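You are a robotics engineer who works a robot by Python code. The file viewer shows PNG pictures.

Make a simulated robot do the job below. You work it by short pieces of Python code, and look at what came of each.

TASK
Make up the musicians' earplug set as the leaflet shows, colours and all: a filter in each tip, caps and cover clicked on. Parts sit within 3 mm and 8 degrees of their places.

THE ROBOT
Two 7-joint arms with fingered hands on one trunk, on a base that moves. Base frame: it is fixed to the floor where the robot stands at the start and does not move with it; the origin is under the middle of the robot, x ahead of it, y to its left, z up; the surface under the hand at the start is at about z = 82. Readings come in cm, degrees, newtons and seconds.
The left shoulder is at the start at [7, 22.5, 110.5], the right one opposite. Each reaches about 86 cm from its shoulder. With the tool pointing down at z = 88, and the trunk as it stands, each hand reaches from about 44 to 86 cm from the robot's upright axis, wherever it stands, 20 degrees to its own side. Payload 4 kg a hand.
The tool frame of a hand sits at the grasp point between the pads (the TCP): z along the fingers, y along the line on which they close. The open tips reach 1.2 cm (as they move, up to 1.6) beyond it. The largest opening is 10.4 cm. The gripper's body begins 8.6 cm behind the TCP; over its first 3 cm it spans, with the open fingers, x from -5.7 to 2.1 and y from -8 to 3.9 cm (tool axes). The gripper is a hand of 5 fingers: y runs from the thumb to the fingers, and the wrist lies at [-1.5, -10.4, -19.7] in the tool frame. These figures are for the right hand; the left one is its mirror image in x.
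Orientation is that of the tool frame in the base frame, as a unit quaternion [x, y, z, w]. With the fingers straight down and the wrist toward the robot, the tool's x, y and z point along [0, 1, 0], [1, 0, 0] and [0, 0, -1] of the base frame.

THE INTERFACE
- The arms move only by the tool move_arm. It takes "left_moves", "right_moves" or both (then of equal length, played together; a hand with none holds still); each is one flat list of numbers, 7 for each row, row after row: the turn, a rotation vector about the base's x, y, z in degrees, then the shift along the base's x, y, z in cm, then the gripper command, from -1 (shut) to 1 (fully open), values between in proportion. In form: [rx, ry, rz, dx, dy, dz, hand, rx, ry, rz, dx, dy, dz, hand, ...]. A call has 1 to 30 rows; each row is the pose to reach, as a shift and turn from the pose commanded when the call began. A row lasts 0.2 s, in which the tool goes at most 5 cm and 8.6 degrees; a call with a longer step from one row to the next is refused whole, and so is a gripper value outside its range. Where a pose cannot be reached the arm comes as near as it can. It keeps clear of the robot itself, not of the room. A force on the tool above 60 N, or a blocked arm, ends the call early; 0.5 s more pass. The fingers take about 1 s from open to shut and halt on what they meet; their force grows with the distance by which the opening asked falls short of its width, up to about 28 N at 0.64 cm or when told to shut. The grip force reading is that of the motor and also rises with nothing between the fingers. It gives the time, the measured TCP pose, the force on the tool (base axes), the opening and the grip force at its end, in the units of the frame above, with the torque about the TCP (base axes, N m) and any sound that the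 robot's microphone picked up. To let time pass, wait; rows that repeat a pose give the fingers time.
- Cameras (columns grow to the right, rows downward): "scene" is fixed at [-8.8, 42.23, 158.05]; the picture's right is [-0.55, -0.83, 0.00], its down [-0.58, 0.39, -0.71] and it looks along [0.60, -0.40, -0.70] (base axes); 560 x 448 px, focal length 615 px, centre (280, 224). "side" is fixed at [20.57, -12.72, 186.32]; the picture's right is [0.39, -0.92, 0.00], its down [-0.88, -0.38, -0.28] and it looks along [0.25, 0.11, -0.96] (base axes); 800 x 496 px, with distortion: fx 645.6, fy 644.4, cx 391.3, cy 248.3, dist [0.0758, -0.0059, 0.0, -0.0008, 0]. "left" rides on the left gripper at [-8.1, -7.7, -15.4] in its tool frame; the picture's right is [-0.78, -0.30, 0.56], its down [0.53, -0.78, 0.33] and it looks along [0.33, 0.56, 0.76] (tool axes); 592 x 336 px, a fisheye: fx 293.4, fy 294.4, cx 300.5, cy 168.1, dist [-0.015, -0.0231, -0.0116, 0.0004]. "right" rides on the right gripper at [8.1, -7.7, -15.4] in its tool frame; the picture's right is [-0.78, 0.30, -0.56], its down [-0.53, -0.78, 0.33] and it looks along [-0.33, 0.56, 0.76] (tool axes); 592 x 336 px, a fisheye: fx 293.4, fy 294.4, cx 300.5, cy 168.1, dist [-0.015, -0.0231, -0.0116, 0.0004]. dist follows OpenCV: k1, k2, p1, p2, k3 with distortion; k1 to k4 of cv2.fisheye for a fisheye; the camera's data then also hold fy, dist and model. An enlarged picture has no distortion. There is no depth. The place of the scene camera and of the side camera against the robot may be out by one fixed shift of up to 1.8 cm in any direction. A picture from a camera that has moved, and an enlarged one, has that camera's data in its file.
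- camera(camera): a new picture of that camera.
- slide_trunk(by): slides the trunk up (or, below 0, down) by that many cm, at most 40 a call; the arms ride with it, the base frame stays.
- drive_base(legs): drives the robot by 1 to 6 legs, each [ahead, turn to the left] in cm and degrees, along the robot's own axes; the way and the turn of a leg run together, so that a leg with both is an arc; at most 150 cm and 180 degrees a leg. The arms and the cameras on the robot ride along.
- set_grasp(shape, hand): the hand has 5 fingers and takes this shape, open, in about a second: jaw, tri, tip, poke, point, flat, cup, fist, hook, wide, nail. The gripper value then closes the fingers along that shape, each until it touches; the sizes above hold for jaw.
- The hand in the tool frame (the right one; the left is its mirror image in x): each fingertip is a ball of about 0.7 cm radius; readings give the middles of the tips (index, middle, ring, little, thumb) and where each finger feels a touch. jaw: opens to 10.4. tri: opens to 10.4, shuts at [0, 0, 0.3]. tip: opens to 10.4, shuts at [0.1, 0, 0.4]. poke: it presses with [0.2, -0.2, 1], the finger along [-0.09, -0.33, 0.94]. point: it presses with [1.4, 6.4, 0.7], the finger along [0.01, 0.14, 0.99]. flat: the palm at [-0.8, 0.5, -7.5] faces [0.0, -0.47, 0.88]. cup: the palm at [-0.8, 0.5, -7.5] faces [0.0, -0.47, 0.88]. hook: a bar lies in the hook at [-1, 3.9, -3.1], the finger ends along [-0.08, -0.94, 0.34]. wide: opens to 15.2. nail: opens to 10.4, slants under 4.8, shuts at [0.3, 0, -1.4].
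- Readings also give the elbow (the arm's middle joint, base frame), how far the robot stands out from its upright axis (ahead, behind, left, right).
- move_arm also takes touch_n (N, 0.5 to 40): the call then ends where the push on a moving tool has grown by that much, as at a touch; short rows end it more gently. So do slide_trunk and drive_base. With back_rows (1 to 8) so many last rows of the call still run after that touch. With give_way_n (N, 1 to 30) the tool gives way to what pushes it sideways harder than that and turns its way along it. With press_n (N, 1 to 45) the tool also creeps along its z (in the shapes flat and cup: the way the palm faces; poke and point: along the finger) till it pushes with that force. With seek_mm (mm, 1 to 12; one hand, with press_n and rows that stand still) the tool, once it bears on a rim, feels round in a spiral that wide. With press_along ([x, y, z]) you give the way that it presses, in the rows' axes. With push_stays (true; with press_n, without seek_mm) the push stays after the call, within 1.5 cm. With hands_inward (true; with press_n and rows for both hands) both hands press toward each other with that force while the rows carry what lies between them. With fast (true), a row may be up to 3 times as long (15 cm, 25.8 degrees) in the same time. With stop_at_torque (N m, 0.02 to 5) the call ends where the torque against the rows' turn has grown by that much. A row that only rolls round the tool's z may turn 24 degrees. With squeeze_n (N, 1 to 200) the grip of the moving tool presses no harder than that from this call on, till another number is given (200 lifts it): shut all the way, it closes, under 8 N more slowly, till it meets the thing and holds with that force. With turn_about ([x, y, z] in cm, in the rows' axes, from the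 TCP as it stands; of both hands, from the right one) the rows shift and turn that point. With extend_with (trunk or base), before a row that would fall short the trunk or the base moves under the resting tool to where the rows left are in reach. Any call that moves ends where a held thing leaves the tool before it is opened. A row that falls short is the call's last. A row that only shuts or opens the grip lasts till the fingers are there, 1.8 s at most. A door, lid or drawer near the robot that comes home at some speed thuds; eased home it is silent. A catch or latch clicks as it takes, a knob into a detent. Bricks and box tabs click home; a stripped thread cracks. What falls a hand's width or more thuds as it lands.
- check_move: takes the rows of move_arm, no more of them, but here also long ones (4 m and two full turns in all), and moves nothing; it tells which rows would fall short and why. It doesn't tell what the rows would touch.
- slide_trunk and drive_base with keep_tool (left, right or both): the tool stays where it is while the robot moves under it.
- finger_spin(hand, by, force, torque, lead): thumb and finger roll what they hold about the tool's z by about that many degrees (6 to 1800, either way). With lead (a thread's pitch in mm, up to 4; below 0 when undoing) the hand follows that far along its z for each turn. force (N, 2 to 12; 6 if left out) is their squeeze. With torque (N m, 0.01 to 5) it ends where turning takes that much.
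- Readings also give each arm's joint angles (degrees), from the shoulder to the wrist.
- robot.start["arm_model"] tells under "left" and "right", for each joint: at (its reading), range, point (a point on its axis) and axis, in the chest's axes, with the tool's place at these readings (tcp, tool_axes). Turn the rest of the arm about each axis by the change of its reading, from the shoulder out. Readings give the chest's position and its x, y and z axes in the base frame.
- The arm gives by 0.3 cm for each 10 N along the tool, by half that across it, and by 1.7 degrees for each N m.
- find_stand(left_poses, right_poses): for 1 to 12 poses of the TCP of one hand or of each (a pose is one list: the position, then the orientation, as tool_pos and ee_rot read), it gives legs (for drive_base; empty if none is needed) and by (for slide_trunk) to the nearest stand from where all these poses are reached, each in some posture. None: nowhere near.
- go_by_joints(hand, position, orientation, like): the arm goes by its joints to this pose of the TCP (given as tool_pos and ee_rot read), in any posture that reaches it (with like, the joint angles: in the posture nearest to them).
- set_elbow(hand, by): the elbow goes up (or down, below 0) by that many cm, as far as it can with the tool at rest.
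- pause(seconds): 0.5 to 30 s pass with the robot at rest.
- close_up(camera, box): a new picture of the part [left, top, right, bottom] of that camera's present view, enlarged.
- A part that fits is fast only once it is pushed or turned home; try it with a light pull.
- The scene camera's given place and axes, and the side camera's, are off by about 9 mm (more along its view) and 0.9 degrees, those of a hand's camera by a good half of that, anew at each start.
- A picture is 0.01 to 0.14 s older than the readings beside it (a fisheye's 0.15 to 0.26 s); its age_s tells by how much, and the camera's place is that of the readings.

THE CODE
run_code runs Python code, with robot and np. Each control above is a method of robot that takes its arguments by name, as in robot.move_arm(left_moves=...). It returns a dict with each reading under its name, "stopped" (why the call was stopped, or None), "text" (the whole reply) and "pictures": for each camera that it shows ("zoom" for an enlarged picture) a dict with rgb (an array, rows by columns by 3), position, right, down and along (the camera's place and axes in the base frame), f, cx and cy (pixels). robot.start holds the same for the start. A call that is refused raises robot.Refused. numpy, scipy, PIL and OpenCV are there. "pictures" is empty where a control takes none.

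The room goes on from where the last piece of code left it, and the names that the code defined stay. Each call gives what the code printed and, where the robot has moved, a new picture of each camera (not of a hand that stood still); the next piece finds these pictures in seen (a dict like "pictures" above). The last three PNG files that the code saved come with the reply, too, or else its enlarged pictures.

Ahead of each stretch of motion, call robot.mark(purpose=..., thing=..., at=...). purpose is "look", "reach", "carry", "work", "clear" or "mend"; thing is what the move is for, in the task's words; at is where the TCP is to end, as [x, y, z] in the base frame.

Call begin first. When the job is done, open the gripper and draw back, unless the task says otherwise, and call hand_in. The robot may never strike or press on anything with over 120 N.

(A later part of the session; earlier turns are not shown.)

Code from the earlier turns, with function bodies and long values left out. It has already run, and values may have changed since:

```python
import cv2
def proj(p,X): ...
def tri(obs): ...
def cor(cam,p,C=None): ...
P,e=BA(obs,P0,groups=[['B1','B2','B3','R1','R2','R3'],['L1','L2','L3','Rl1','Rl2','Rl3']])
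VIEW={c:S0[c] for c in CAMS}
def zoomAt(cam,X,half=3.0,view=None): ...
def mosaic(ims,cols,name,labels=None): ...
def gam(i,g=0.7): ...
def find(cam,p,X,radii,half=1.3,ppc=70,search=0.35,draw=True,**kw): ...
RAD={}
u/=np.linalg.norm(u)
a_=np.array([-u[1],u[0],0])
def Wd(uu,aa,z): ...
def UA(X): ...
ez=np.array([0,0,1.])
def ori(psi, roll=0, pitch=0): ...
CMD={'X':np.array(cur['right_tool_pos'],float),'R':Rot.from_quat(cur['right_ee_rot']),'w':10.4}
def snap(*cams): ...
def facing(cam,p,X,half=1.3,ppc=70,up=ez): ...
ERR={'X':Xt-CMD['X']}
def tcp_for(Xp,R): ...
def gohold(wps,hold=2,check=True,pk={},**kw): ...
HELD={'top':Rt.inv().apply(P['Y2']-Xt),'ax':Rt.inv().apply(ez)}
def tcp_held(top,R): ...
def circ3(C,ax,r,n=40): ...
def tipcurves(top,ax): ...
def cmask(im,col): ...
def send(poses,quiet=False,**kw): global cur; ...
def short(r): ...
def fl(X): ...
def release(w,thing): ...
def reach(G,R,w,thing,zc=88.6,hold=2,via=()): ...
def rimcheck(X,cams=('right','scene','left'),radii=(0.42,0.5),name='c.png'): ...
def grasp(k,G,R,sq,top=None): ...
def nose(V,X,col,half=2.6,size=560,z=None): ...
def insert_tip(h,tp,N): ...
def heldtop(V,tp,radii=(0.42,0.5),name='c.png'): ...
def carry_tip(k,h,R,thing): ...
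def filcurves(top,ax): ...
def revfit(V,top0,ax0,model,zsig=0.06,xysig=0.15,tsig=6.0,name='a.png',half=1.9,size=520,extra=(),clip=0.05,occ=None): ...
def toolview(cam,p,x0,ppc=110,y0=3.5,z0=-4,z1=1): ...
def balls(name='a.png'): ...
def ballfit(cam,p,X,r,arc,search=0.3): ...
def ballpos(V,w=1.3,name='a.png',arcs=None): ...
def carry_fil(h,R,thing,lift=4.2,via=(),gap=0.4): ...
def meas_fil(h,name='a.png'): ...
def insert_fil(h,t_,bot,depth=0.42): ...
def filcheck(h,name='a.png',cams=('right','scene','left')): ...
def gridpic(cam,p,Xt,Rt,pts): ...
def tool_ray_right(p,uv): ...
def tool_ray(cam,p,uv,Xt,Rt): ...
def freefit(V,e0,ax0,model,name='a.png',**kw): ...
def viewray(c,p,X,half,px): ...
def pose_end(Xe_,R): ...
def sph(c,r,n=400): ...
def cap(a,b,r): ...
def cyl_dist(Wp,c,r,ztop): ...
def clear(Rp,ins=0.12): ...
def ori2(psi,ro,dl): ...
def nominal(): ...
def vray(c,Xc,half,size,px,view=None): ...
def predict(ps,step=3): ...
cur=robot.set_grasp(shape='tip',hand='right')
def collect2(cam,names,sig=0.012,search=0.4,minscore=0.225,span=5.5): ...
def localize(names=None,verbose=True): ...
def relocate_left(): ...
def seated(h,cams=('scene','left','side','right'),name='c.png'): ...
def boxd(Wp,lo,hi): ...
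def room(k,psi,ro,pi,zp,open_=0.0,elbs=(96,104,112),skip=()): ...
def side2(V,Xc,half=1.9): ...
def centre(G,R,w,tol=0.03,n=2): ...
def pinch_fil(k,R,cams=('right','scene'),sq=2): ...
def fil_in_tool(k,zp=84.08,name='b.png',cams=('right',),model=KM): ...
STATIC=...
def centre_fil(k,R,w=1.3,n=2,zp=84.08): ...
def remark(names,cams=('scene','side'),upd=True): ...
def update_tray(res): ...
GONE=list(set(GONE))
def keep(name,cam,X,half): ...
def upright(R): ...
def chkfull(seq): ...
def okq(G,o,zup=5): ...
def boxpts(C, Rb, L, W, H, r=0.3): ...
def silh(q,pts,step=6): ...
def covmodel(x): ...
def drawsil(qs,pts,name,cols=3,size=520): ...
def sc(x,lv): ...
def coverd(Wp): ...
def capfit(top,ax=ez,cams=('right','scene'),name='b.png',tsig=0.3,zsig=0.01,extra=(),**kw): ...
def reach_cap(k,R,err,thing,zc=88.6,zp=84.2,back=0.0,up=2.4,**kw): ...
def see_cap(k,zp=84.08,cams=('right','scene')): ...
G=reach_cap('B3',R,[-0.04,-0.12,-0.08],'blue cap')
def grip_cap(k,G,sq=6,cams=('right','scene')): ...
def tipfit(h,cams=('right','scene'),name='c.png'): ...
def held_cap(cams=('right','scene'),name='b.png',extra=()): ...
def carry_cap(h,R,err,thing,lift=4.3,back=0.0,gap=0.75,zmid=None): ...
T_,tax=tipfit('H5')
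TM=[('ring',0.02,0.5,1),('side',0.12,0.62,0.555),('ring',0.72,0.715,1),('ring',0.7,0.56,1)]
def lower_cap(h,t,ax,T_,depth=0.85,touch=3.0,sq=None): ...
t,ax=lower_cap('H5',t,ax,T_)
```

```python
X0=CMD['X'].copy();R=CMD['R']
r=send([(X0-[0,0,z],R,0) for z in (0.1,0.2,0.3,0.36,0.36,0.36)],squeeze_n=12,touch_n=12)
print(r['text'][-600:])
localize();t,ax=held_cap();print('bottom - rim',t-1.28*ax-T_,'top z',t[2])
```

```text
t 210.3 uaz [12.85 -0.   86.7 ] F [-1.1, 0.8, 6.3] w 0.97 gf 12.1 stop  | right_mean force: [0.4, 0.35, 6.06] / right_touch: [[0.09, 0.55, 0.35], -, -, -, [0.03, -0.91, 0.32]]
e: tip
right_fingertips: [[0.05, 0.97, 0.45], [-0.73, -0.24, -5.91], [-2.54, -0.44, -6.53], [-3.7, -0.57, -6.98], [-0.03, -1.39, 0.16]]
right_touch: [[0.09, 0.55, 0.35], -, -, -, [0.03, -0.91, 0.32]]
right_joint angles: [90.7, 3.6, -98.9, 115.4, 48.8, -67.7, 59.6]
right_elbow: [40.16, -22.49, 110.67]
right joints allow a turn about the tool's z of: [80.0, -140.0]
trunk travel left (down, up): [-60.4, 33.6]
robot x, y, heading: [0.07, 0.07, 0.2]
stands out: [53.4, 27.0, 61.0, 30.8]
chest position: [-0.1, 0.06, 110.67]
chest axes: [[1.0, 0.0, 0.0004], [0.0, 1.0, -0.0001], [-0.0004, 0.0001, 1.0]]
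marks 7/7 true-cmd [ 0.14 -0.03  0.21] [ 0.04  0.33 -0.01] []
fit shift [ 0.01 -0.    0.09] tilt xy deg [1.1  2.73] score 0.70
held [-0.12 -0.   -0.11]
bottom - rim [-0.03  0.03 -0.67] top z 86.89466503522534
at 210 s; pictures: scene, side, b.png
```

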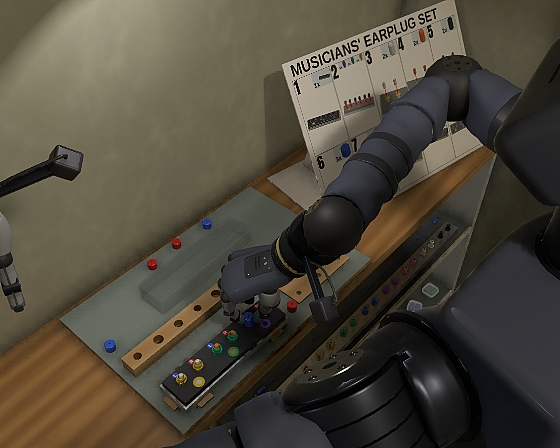

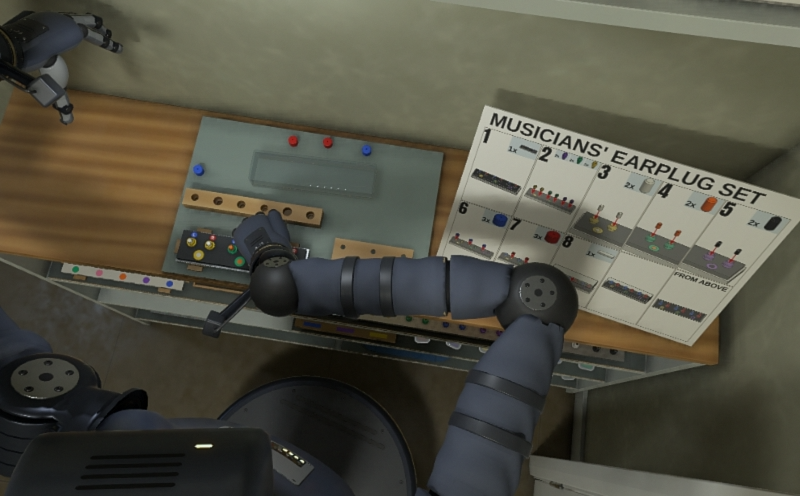

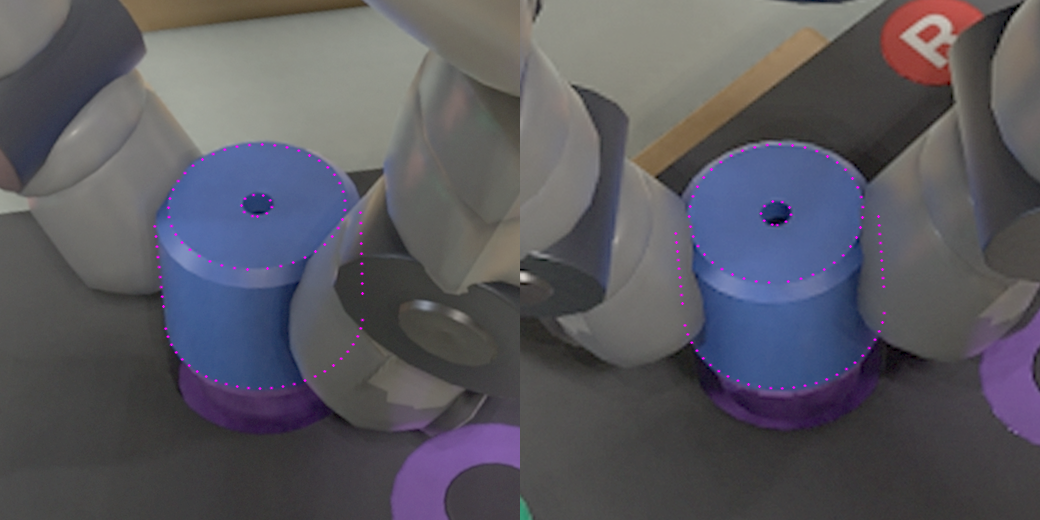

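```python
X0=CMD['X'].copy()
r=send([(X0-[0,0,z],R,0) for z in (0.1,0.2,0.3,0.3,0.3)],squeeze_n=16,touch_n=9)
print([k for k in r if k not in ('text','pictures')])
localize();t,ax=held_cap();print('bottom - rim',t-1.28*ax-T_,'top z',t[2])
```

```text
t 211.8 uaz [12.94 -0.15 86.28] F [-3.5, -2.9, 3.4] w 0.35 gf 16.3 stop  | right_mean force: [-3.73, -1.94, 3.34] / right_touch: [[0.13, 0.95, -1.03], -, -, -, -]
['stopped', 'time', 'left_tool_pos', 'left_ee_rot', 'left_force', 'left_mean force', 'left_moment', 'left_grip_width', 'left_grasp_force', 'left_shape', 'left_fingertips', 'left_joint angles', 'left_elbow', 'right_tool_pos', 'right_ee_rot', 'right_force', 'right_mean force', 'right_moment', 'right_grip_width', 'right_grasp_force', 'right_shape', 'right_fingertips', 'right_touch', 'right_joint angles', 'right_elbow', "right joints allow a turn about the tool's z of", 'trunk travel left (down, up)', 'robot x, y, heading', 'stands out', 'chest position', 'chest axes']
few marks 0
fit shift [ 0.09 -0.05  0.01] tilt xy deg [4.18 2.31] score 0.45
held [-0.22 -0.   -0.1 ]
bottom - rim [-0.01 -0.01 -0.95] top z 86.60665945729191
at 212 s; pictures: scene, right, side, b.png
```

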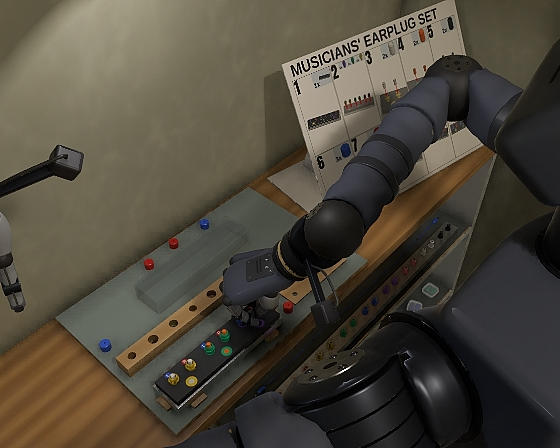

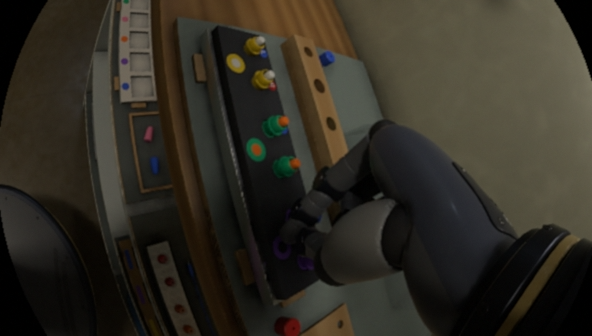

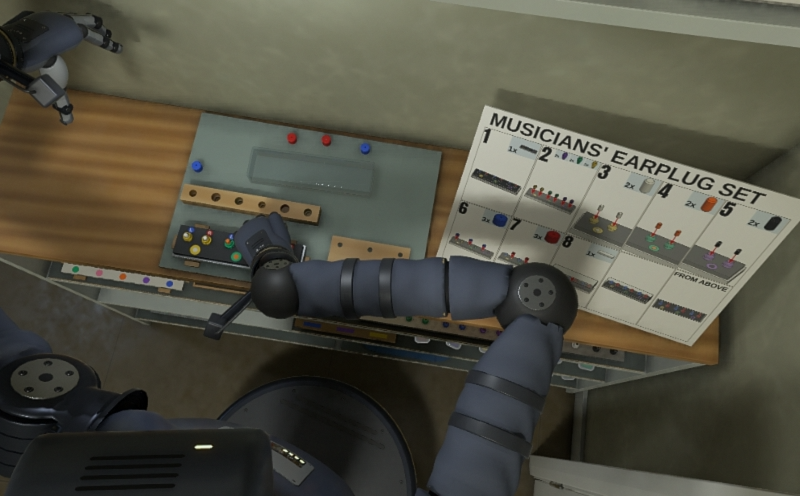

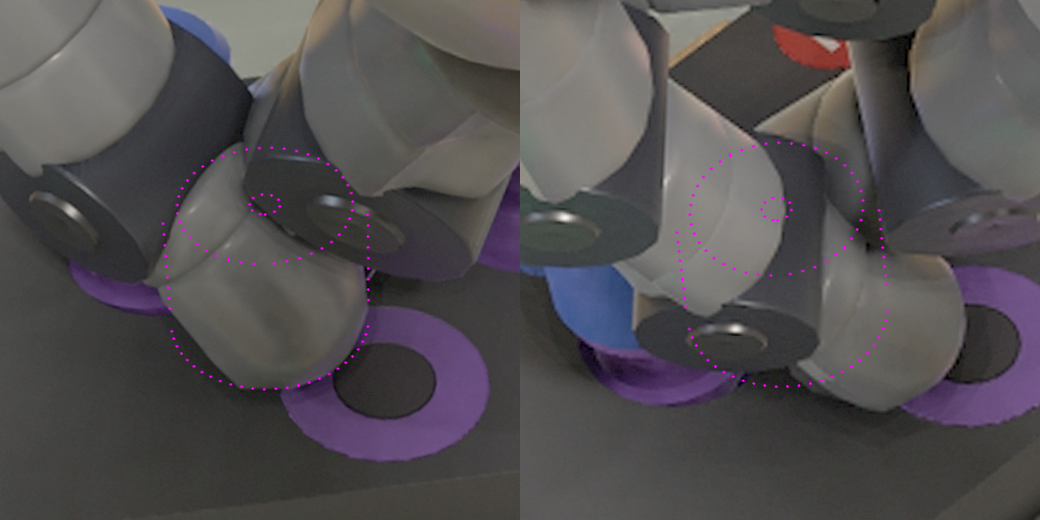

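```python
snap();print(cur['text'])
Xc=Wd(8,0,85)
ims=[]
for c,hf in (('scene',14),('side',14),('left',14)):
    p=zoomAt(c,Xc,hf);ims.append(gam(p['rgb'],0.65))
mosaic(ims,2,'a.png')
ims=[]
for c,hf in (('scene',4.5),('side',4.5),('left',4.5),('right',4.5)):
    p=zoomAt(c,Wd(12.8,0.3,86),hf);ims.append(gam(p['rgb'],0.65))
mosaic(ims,2,'b.png')
```

```text
time: 211.8
left_tool_pos: [45.63, 42.09, 106.09]
left_ee_rot: [0.707, 0.708, 0.0, 0.0]
left_force: [-0.1, 0.4, 1.0]
left_mean force: [0.08, 0.39, 0.17]
left_moment: [-0.03, -0.01, -0.01]
left_grip_width: 10.36
left_grasp_force: 0.0
left_shape: jaw
left_fingertips: [[-0.52, 5.78, 0.3], [1.16, 5.9, 0.38], [2.83, 6.01, -0.07], [4.23, 5.69, -1.87], [-0.06, -5.87, 0.19]]
left_joint angles: [41.4, 70.1, 0.4, 113.6, 73.5, -102.2, 22.5]
left_elbow: [15.81, 53.7, 103.77]
right_tool_pos: [37.31, 14.96, 86.28]
right_ee_rot: [0.26, 0.962, -0.015, 0.084]
right_force: [-3.5, -2.9, 3.4]
right_mean force: [-3.73, -1.94, 3.34]
right_moment: [0.02, -0.05, 0.01]
right_grip_width: 0.35
right_grasp_force: 16.3
right_shape: tip
right_fingertips: [[0.36, -0.55, -0.05], [-0.79, -0.25, -5.91], [-2.54, -0.44, -6.53], [-3.7, -0.57, -6.98], [-0.44, -0.08, -0.01]]
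right_touch: [[0.13, 0.95, -1.03], -, -, -, -]
right_joint angles: [90.8, 3.4, -100.1, 115.6, 48.3, -67.0, 60.4]
right_elbow: [39.87, -22.49, 110.8]
right joints allow a turn about the tool's z of: [80.0, -140.0]
trunk travel left (down, up): [-60.4, 33.6]
robot x, y, heading: [0.07, 0.07, 0.2]
stands out: [53.3, 27.0, 61.0, 30.8]
chest position: [-0.14, 0.04, 110.7]
chest axes: [[1.0, 0.0, 0.0008], [0.0, 1.0, 0.0002], [-0.0008, -0.0002, 1.0]]
at 212 s; pictures: a.png, b.png
```

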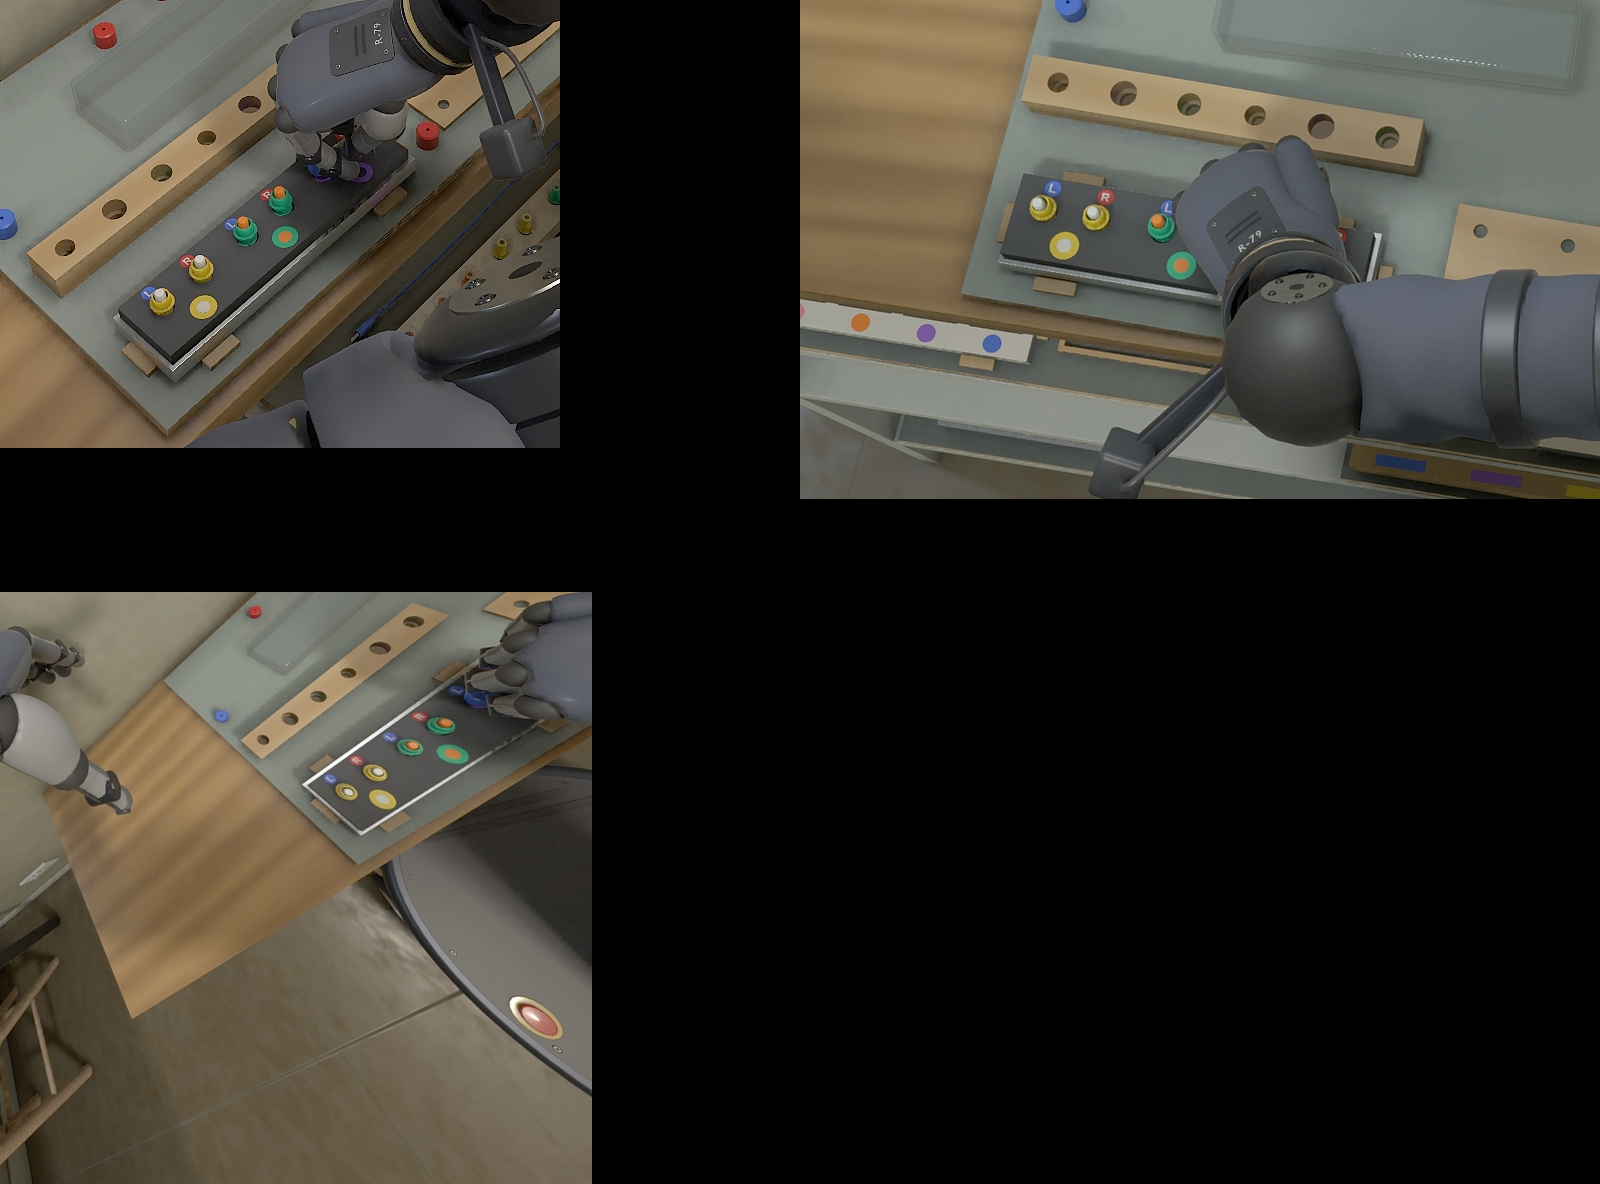

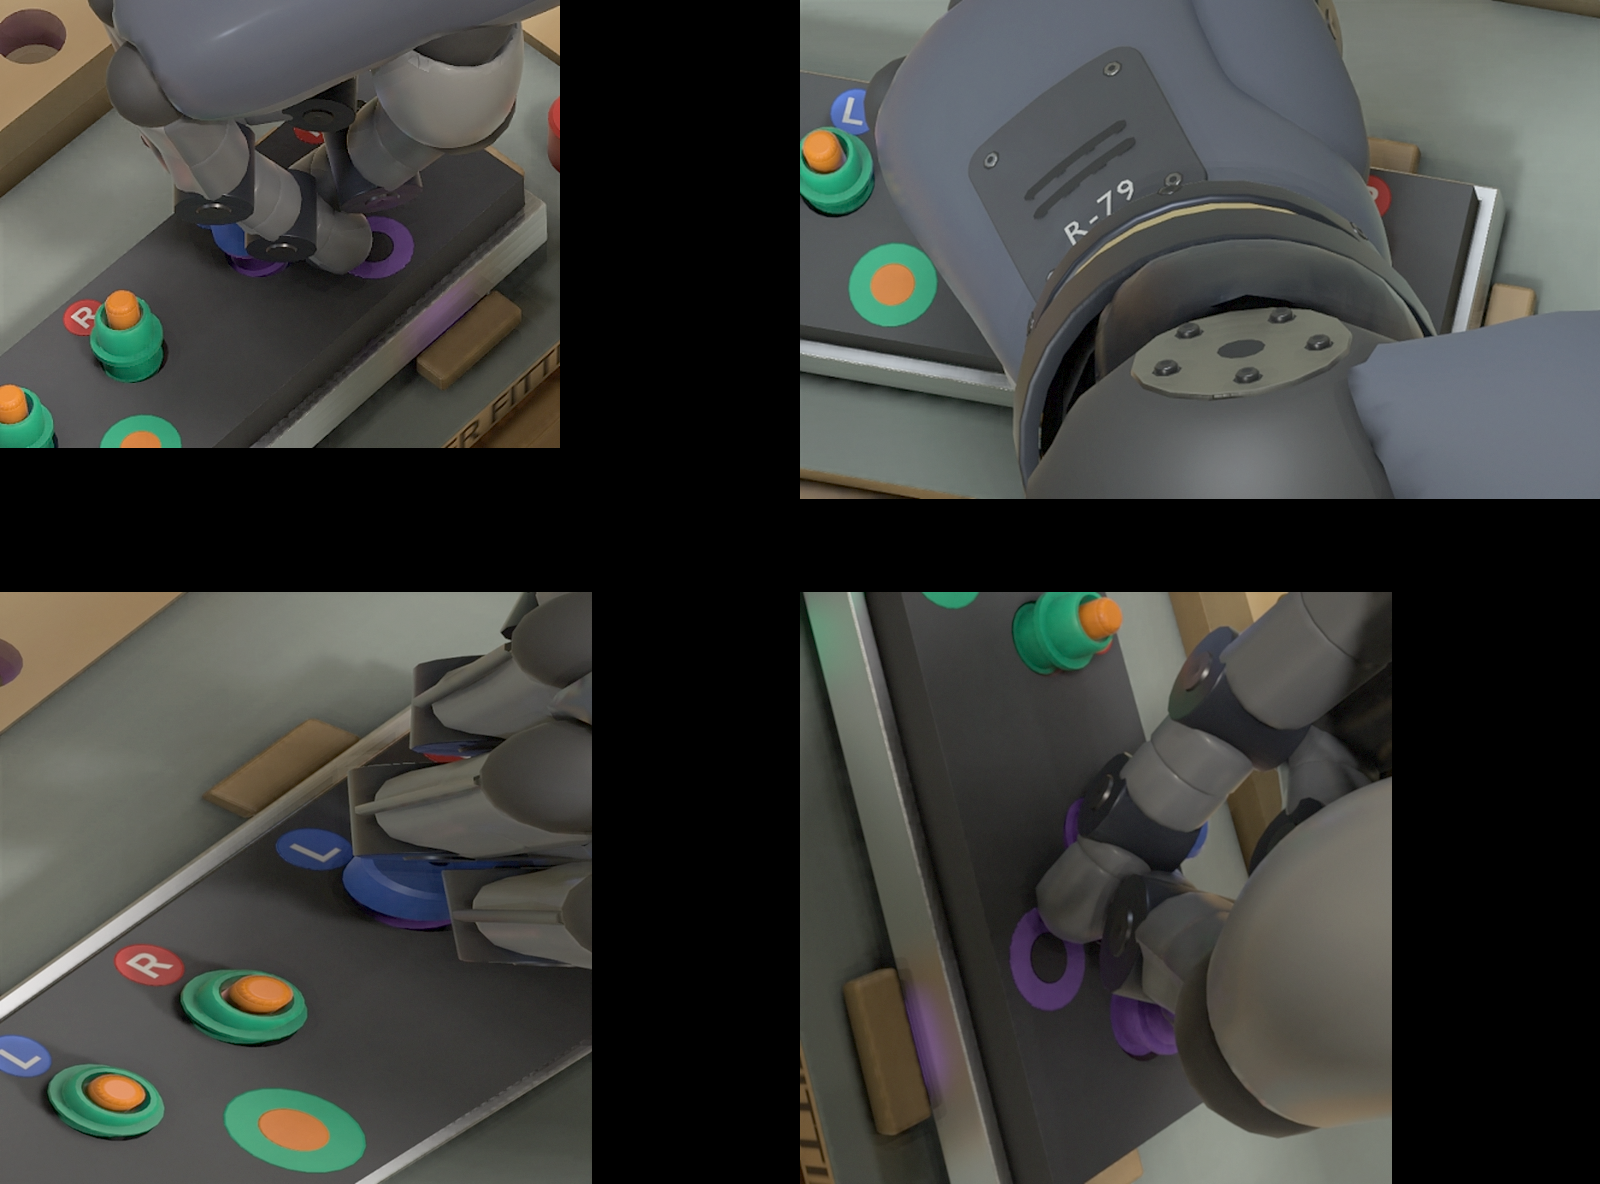

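```python
def trimarks(names,guess,cams=('scene','side','left'),search=0.5,name='a.png'):
    out={};ims=[];lb=[]
    for k in names:
        ob=[]
        for c in cams:
            X=guess(k);q=cor(c,VIEW[c]);uv=proj(q,X)[0];H,W=VIEW[c]['rgb'].shape[:2]
            if not(15<uv[0]<W-15 and 15<uv[1]<H-15): continue
            p=zoomAt(c,X,2.8);Xw,uv,s,v=find(c,p,X,RAD[k],half=1.5,ppc=60,search=search)
            ims.append(cv2.resize(v,(130,130),interpolation=cv2.INTER_AREA));lb.append('%s %s %.2f'%(k,c[:2],s))
            if s>0.25: d=Xw-q['position'];ob.append((q['position'],d/np.linalg.norm(d)))
        if len(ob)>=2:
            X,e=tri(ob);out[k]=X;print(k,len(ob),np.round(UA(X)-UA(P[k]),2),np.round(e,2))
    if name: mosaic(ims,9,name,lb)
    return out
o=trimarks(['L1','Rl1','C1','L2','Rl2','C2'],lambda k:P[k]-0.8*u+0.5*a_+0.2*ez,search=0.7)
o2=trimarks(['B1','R1','R2','B2','S1','S2','S3','D2','D3'],lambda k:P[k]-0.6*u+0.4*a_,search=0.7,name='b.png')
```

```text
L1 3 [-0.51  0.53 -0.14] [0.46 0.25 0.23]
Rl1 3 [-0.65  0.67  0.01] [0.04 0.02 0.05]
C1 3 [-0.68  0.67  0.19] [0.03 0.03 0.06]
L2 3 [-0.64  0.14  0.29] [0.43 0.46 0.52]
Rl2 2 [-0.66  0.59  0.03] [0.04 0.04]
C2 3 [-0.69  0.61  0.17] [0.04 0.02 0.05]
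B1 3 [-0.43  0.62 -0.03] [0.05 0.03 0.07]
R1 3 [-0.32  0.5  -0.07] [0.05 0.01 0.05]
R2 3 [-0.3   0.43 -0.08] [0.04 0.01 0.04]
B2 3 [-0.31  0.34 -0.07] [0.03 0.02 0.03]
S1 3 [-0.52  0.64 -0.03] [0.04 0.03 0.07]
S2 3 [-0.51  0.59 -0.04] [0.04 0.02 0.06]
S3 3 [-0.51  0.55 -0.06] [0.04 0.01 0.05]
at 212 s; pictures: a.png, b.png
```

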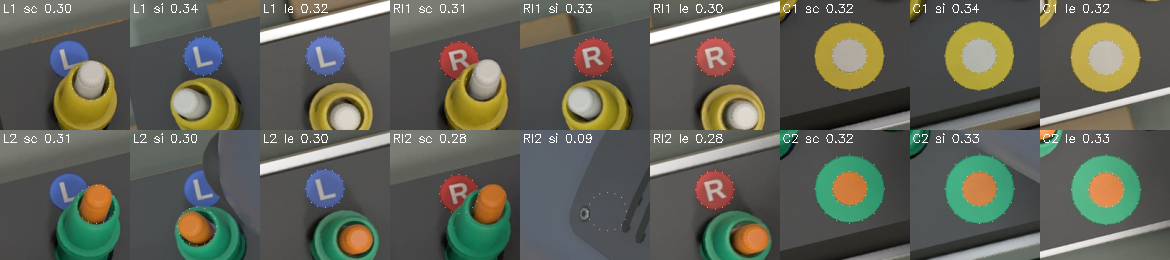

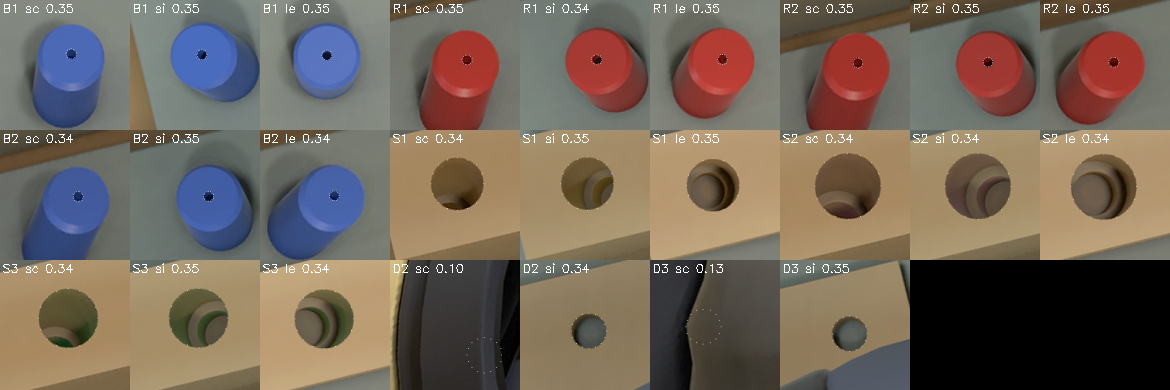

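```python
X0=CMD['X'].copy();R=CMD['R']
robot.mark(purpose='mend',thing='blue cap',at=fl(X0+[-0.25,-0.12,2.6]))
ds=[(-0.08,-0.04,0.1),(-0.16,-0.08,0.25),(-0.22,-0.11,0.45),(-0.25,-0.12,0.75),(-0.25,-0.12,1.2),(-0.25,-0.12,1.8),(-0.25,-0.12,2.4),(-0.25,-0.12,2.8),(-0.25,-0.12,2.9),(-0.25,-0.12,2.9)]
r=send([(X0+np.array(d),R,0) for d in ds],squeeze_n=3)
snap();print(cur['right_fingertips'])
ims=[]
for c,hf in (('scene',4.5),('side',10),('left',4.5),('right',4.5)):
    p=zoomAt(c,Wd(12.6,0.5,86) if c!='side' else Wd(6,0.5,86),hf);ims.append(gam(p['rgb'],0.65))
mosaic(ims,2,'b.png')
```

```text
t 213.5 uaz [13.03 -0.32 86.97] F [0.1, -0.2, 0.7] w 0.0 gf 3.2 stop stopped in row 6 (right hand): the held thing left the tool; the commanded pose is now the | 
[[0.23, -0.34, 0.02], [-0.91, -0.46, -5.39], [-2.52, -0.59, -6.17], [-3.65, -0.73, -6.65], [-0.57, -0.24, 0.0]]
at 214 s; pictures: scene, right, side, b.png
```

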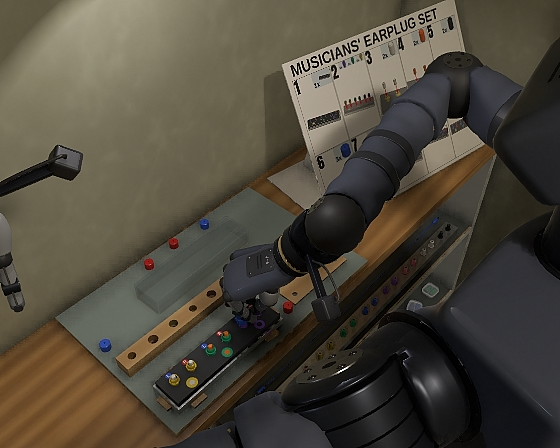

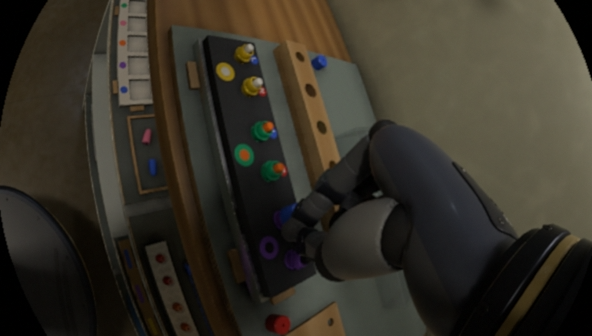

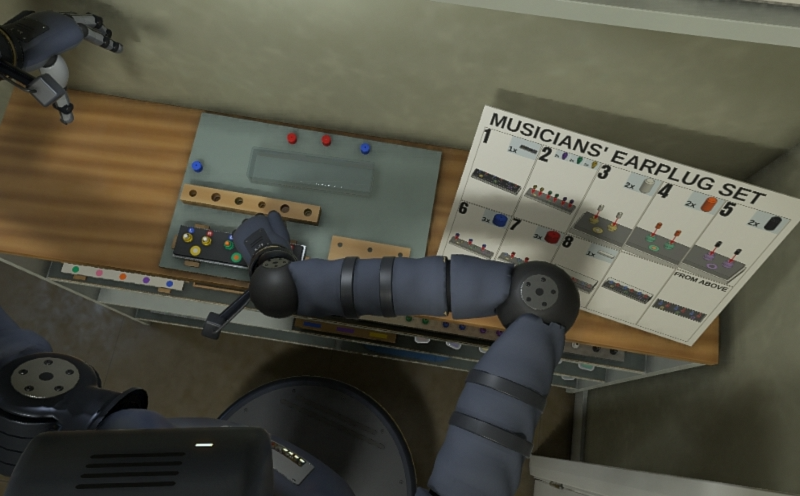

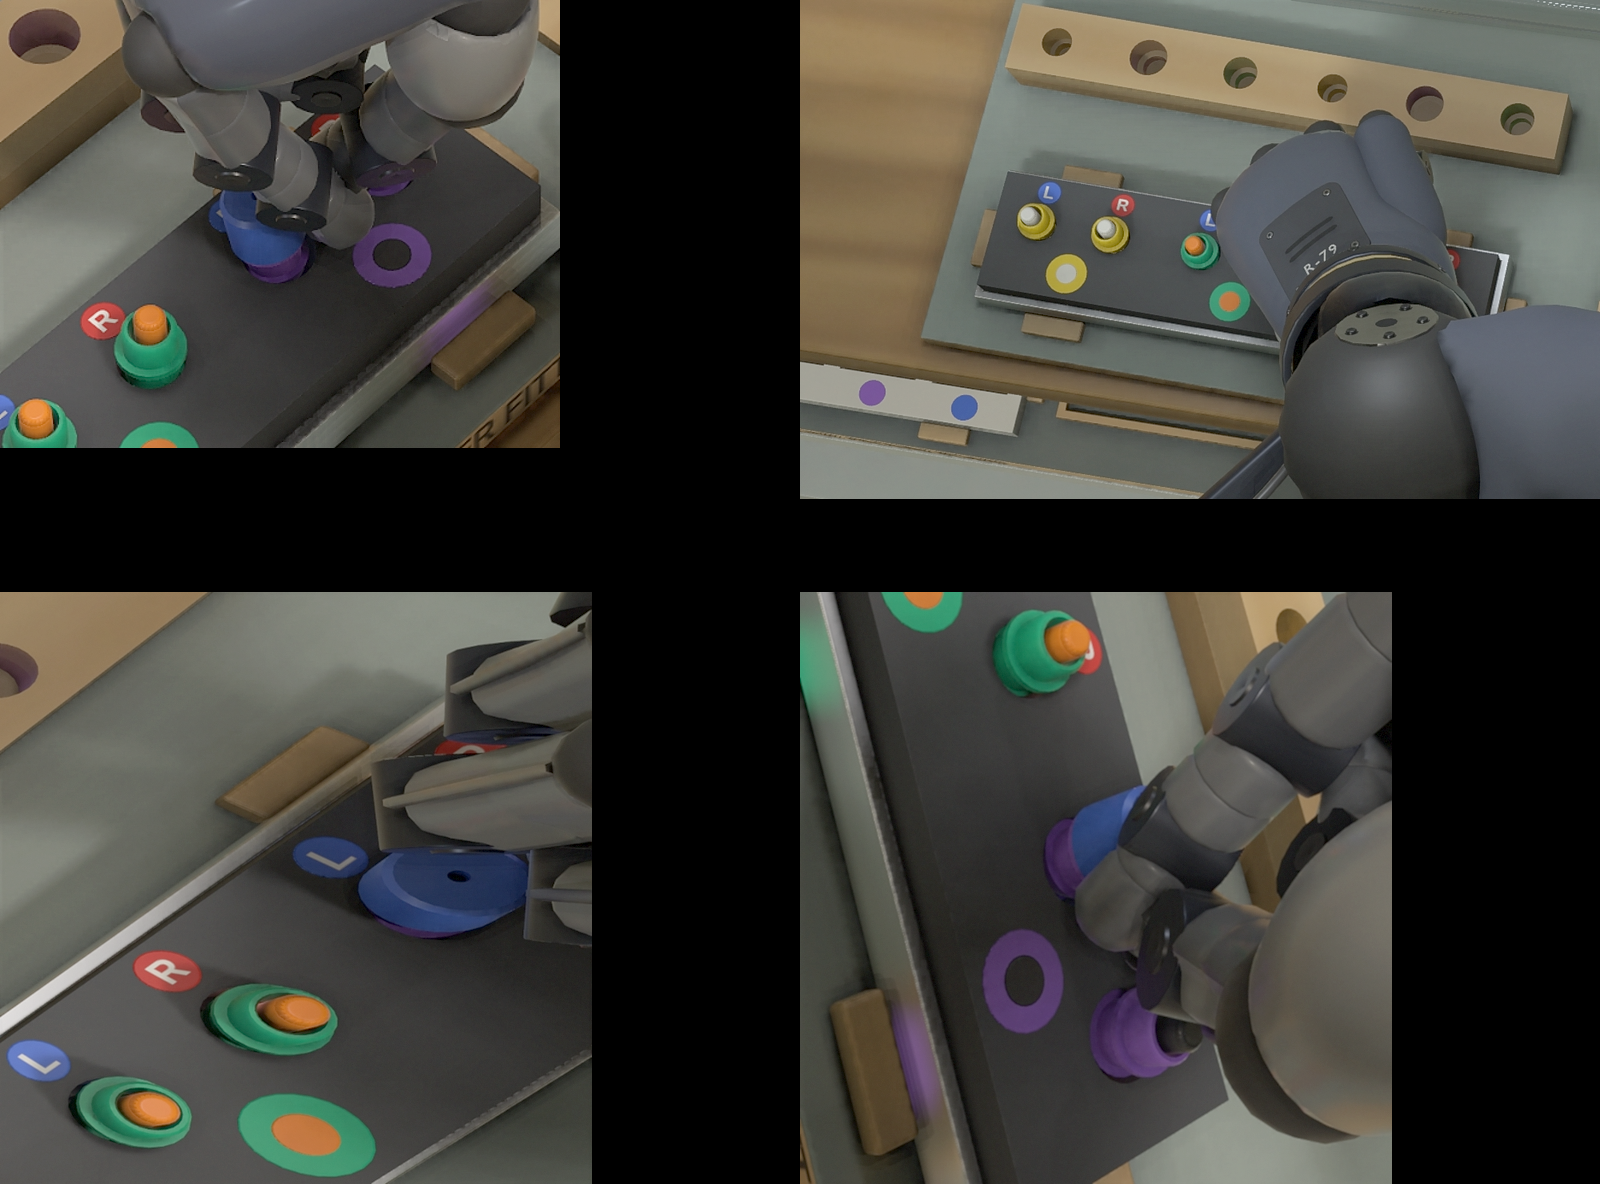

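```python
X0=CMD['X'].copy();R=CMD['R']
ps=[(X0+np.array(d),R,w) for d,w in [((-0.03,-0.05,0.25),0),((-0.05,-0.1,0.7),0),((-0.05,-0.1,1.4),0),((-0.05,-0.1,2.1),0),((-0.05,-0.1,2.6),0.8),((-0.05,-0.1,2.8),2.0),((-0.05,-0.1,2.8),2.5),((-0.05,-0.1,2.8),2.5)]]
r=send(ps)
snap();print(cur['right_fingertips'])
ims=[]
for c,hf in (('scene',4.5),('side',10),('left',4.5),('right',4.5)):
    p=zoomAt(c,Wd(12.6,0.5,86) if c!='side' else Wd(6,0.5,86),hf);ims.append(gam(p['rgb'],0.65))
mosaic(ims,2,'b.png')
```

```text
t 215.8 uaz [13.16 -0.41 89.86] F [0.2, 0.1, 0.1] w 2.33 gf 0.0 stop  | right_mean force: [-0.15, 0.19, -0.46]
[[-0.03, 1.89, 0.45], [-0.84, -0.26, -4.67], [-2.53, -0.71, -5.53], [-3.65, -0.77, -6.15], [-0.01, -2.03, 0.32]]
at 216 s; pictures: scene, right, side, b.png
```

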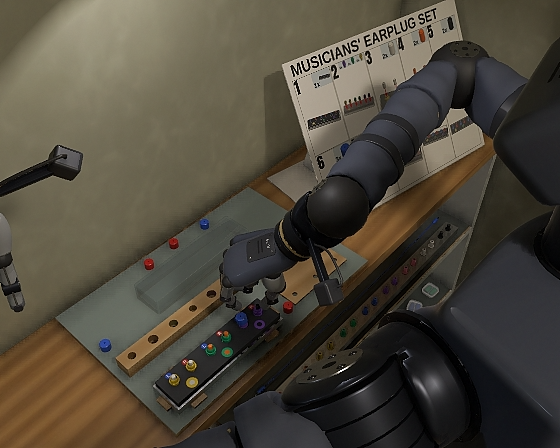

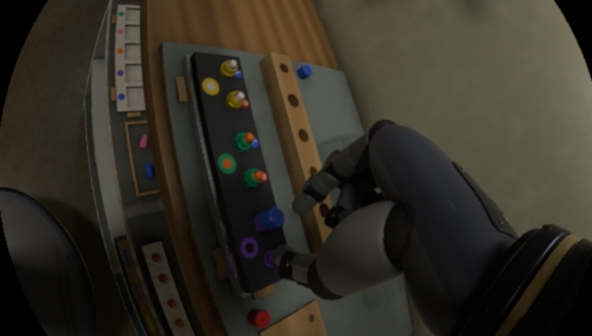

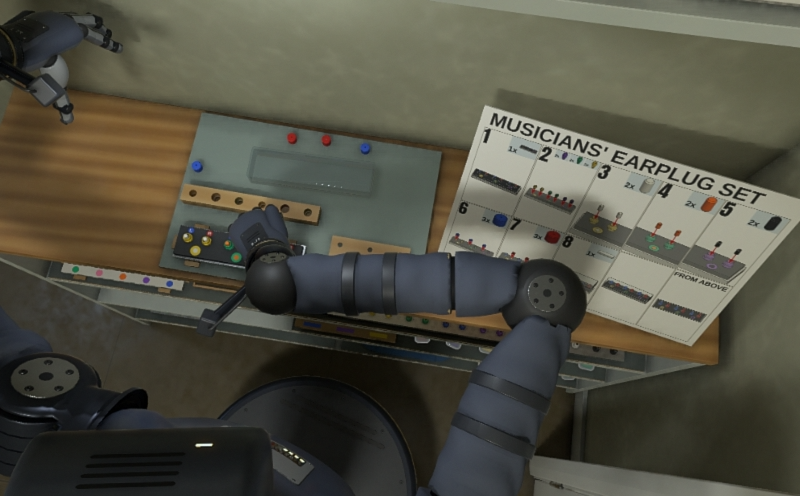

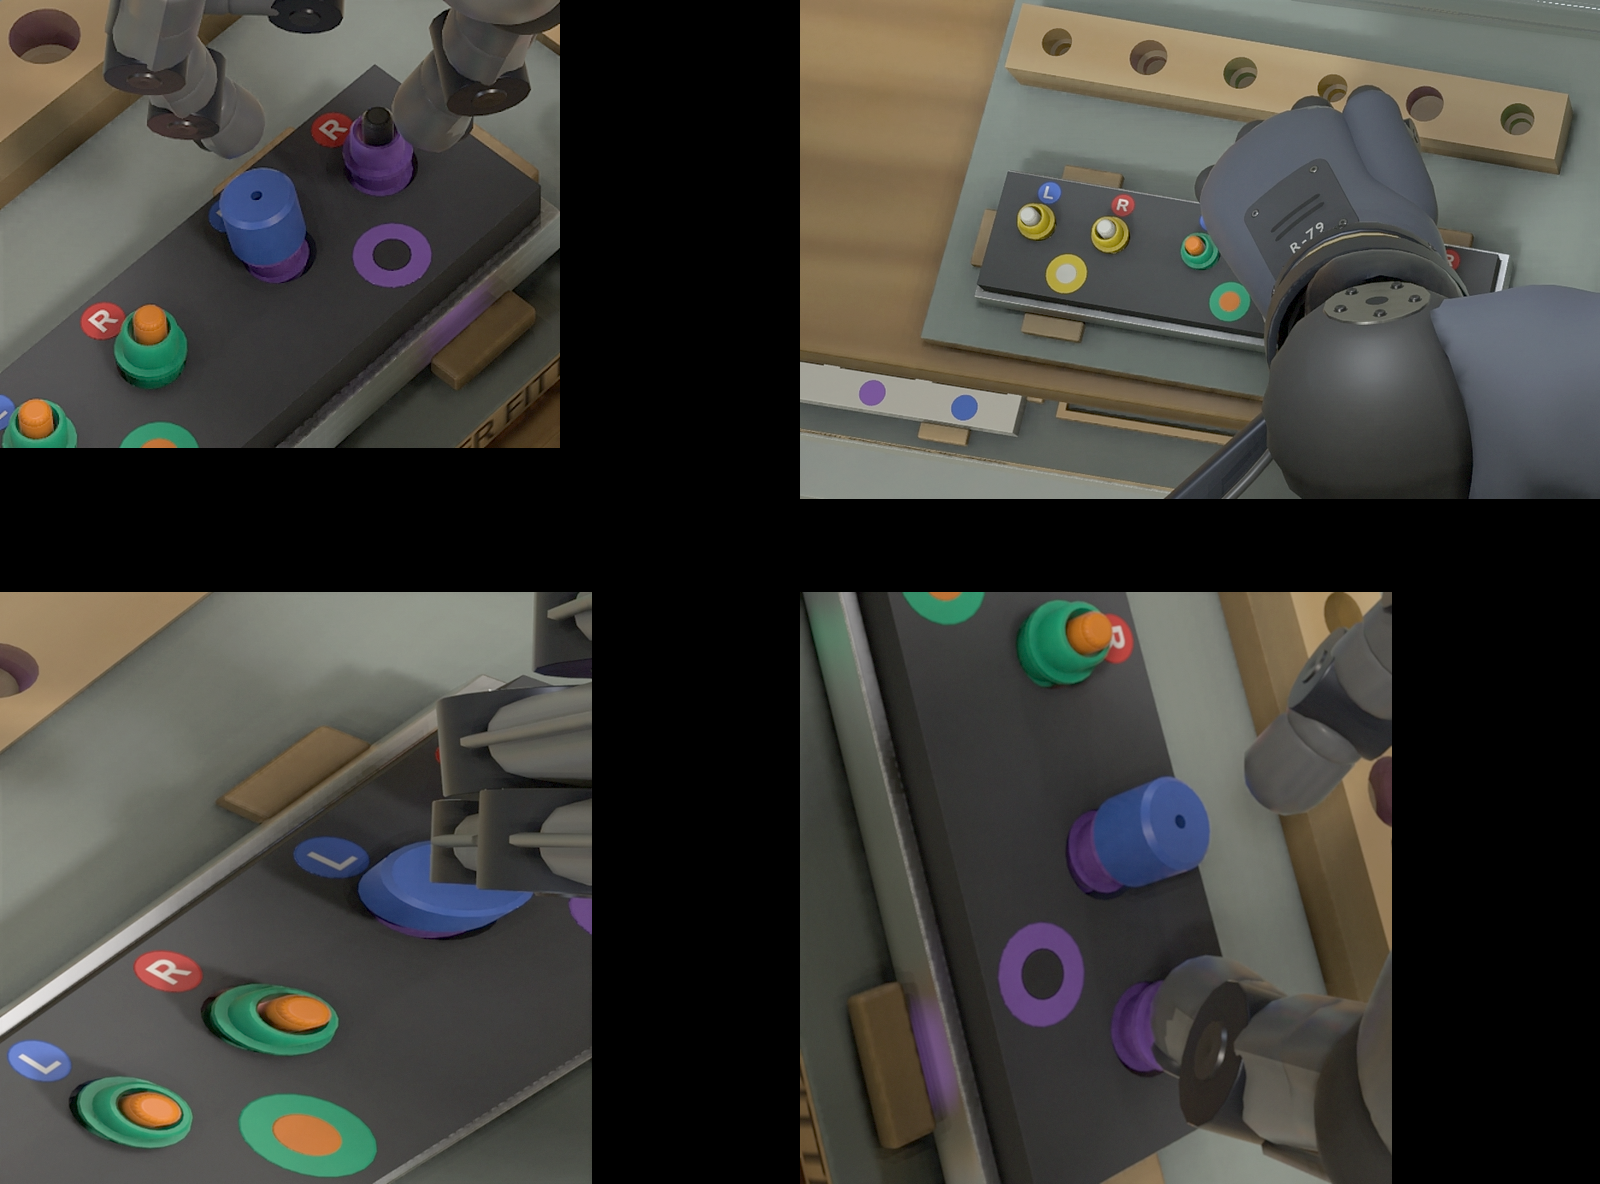

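```python
P_old={k:v.copy() for k,v in P.items()}
def rigid2(A,B):
    ca,cb=A.mean(0),B.mean(0);H=(A-ca).T@(B-cb);th=np.arctan2(H[0,1]-H[1,0],H[0,0]+H[1,1]);R2=np.array([[np.cos(th),-np.sin(th)],[np.sin(th),np.cos(th)]])
    return (lambda X:R2@(X-ca)+cb),th
ks=list(o2);f,th=rigid2(np.array([P[k][:2] for k in ks]),np.array([o2[k][:2] for k in ks]));print(np.degrees(th))
for k in P: P[k][:2]=f(P[k][:2])
names=[k for k in STATIC]+['B1','D3','D6']
res=remark(names)
```

```text
-0.6884198654051883
L1 [[-0.012, 0.057], [-0.022, 0.055]]
Rl1 [[-0.01, 0.053], [-0.021, 0.055]]
C1 [[-0.008, 0.041], [-0.021, 0.055]]
L2 [[-0.004, 0.055]]
Rl2 [[-0.004, 0.053]]
C2 [[-0.01, 0.049], [-0.014, 0.055]]
C3 [[-0.002, 0.045]]
S1 [[-0.008, -0.01], [-0.004, -0.012]]
S2 [[-0.014, -0.012], [-0.012, -0.014]]
S3 [[-0.016, -0.01], [-0.01, -0.01]]
S4 [[-0.024, -0.004], [-0.019, -0.008]]
S5 [[-0.024, -0.004], [-0.02, -0.008]]
R3 [[-0.053, -0.09]]
D4 [[-0.031, -0.002]]
D5 [[-0.036, -0.002]]
R1 [[-0.022, -0.045], [-0.024, -0.034]]
R2 [[-0.033, -0.035], [-0.024, -0.039]]
B2 [[-0.043, -0.036], [-0.035, -0.041]]
B1 [[-0.039, -0.043], [-0.045, -0.049]]
S6 [[-0.024, -0.016]]
D1 [[-0.039, -0.0]]
D2 [[-0.045, -0.0]]
at 216 s; pictures: 2040_zoom.png, 2041_zoom.png, 2042_zoom.png
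```

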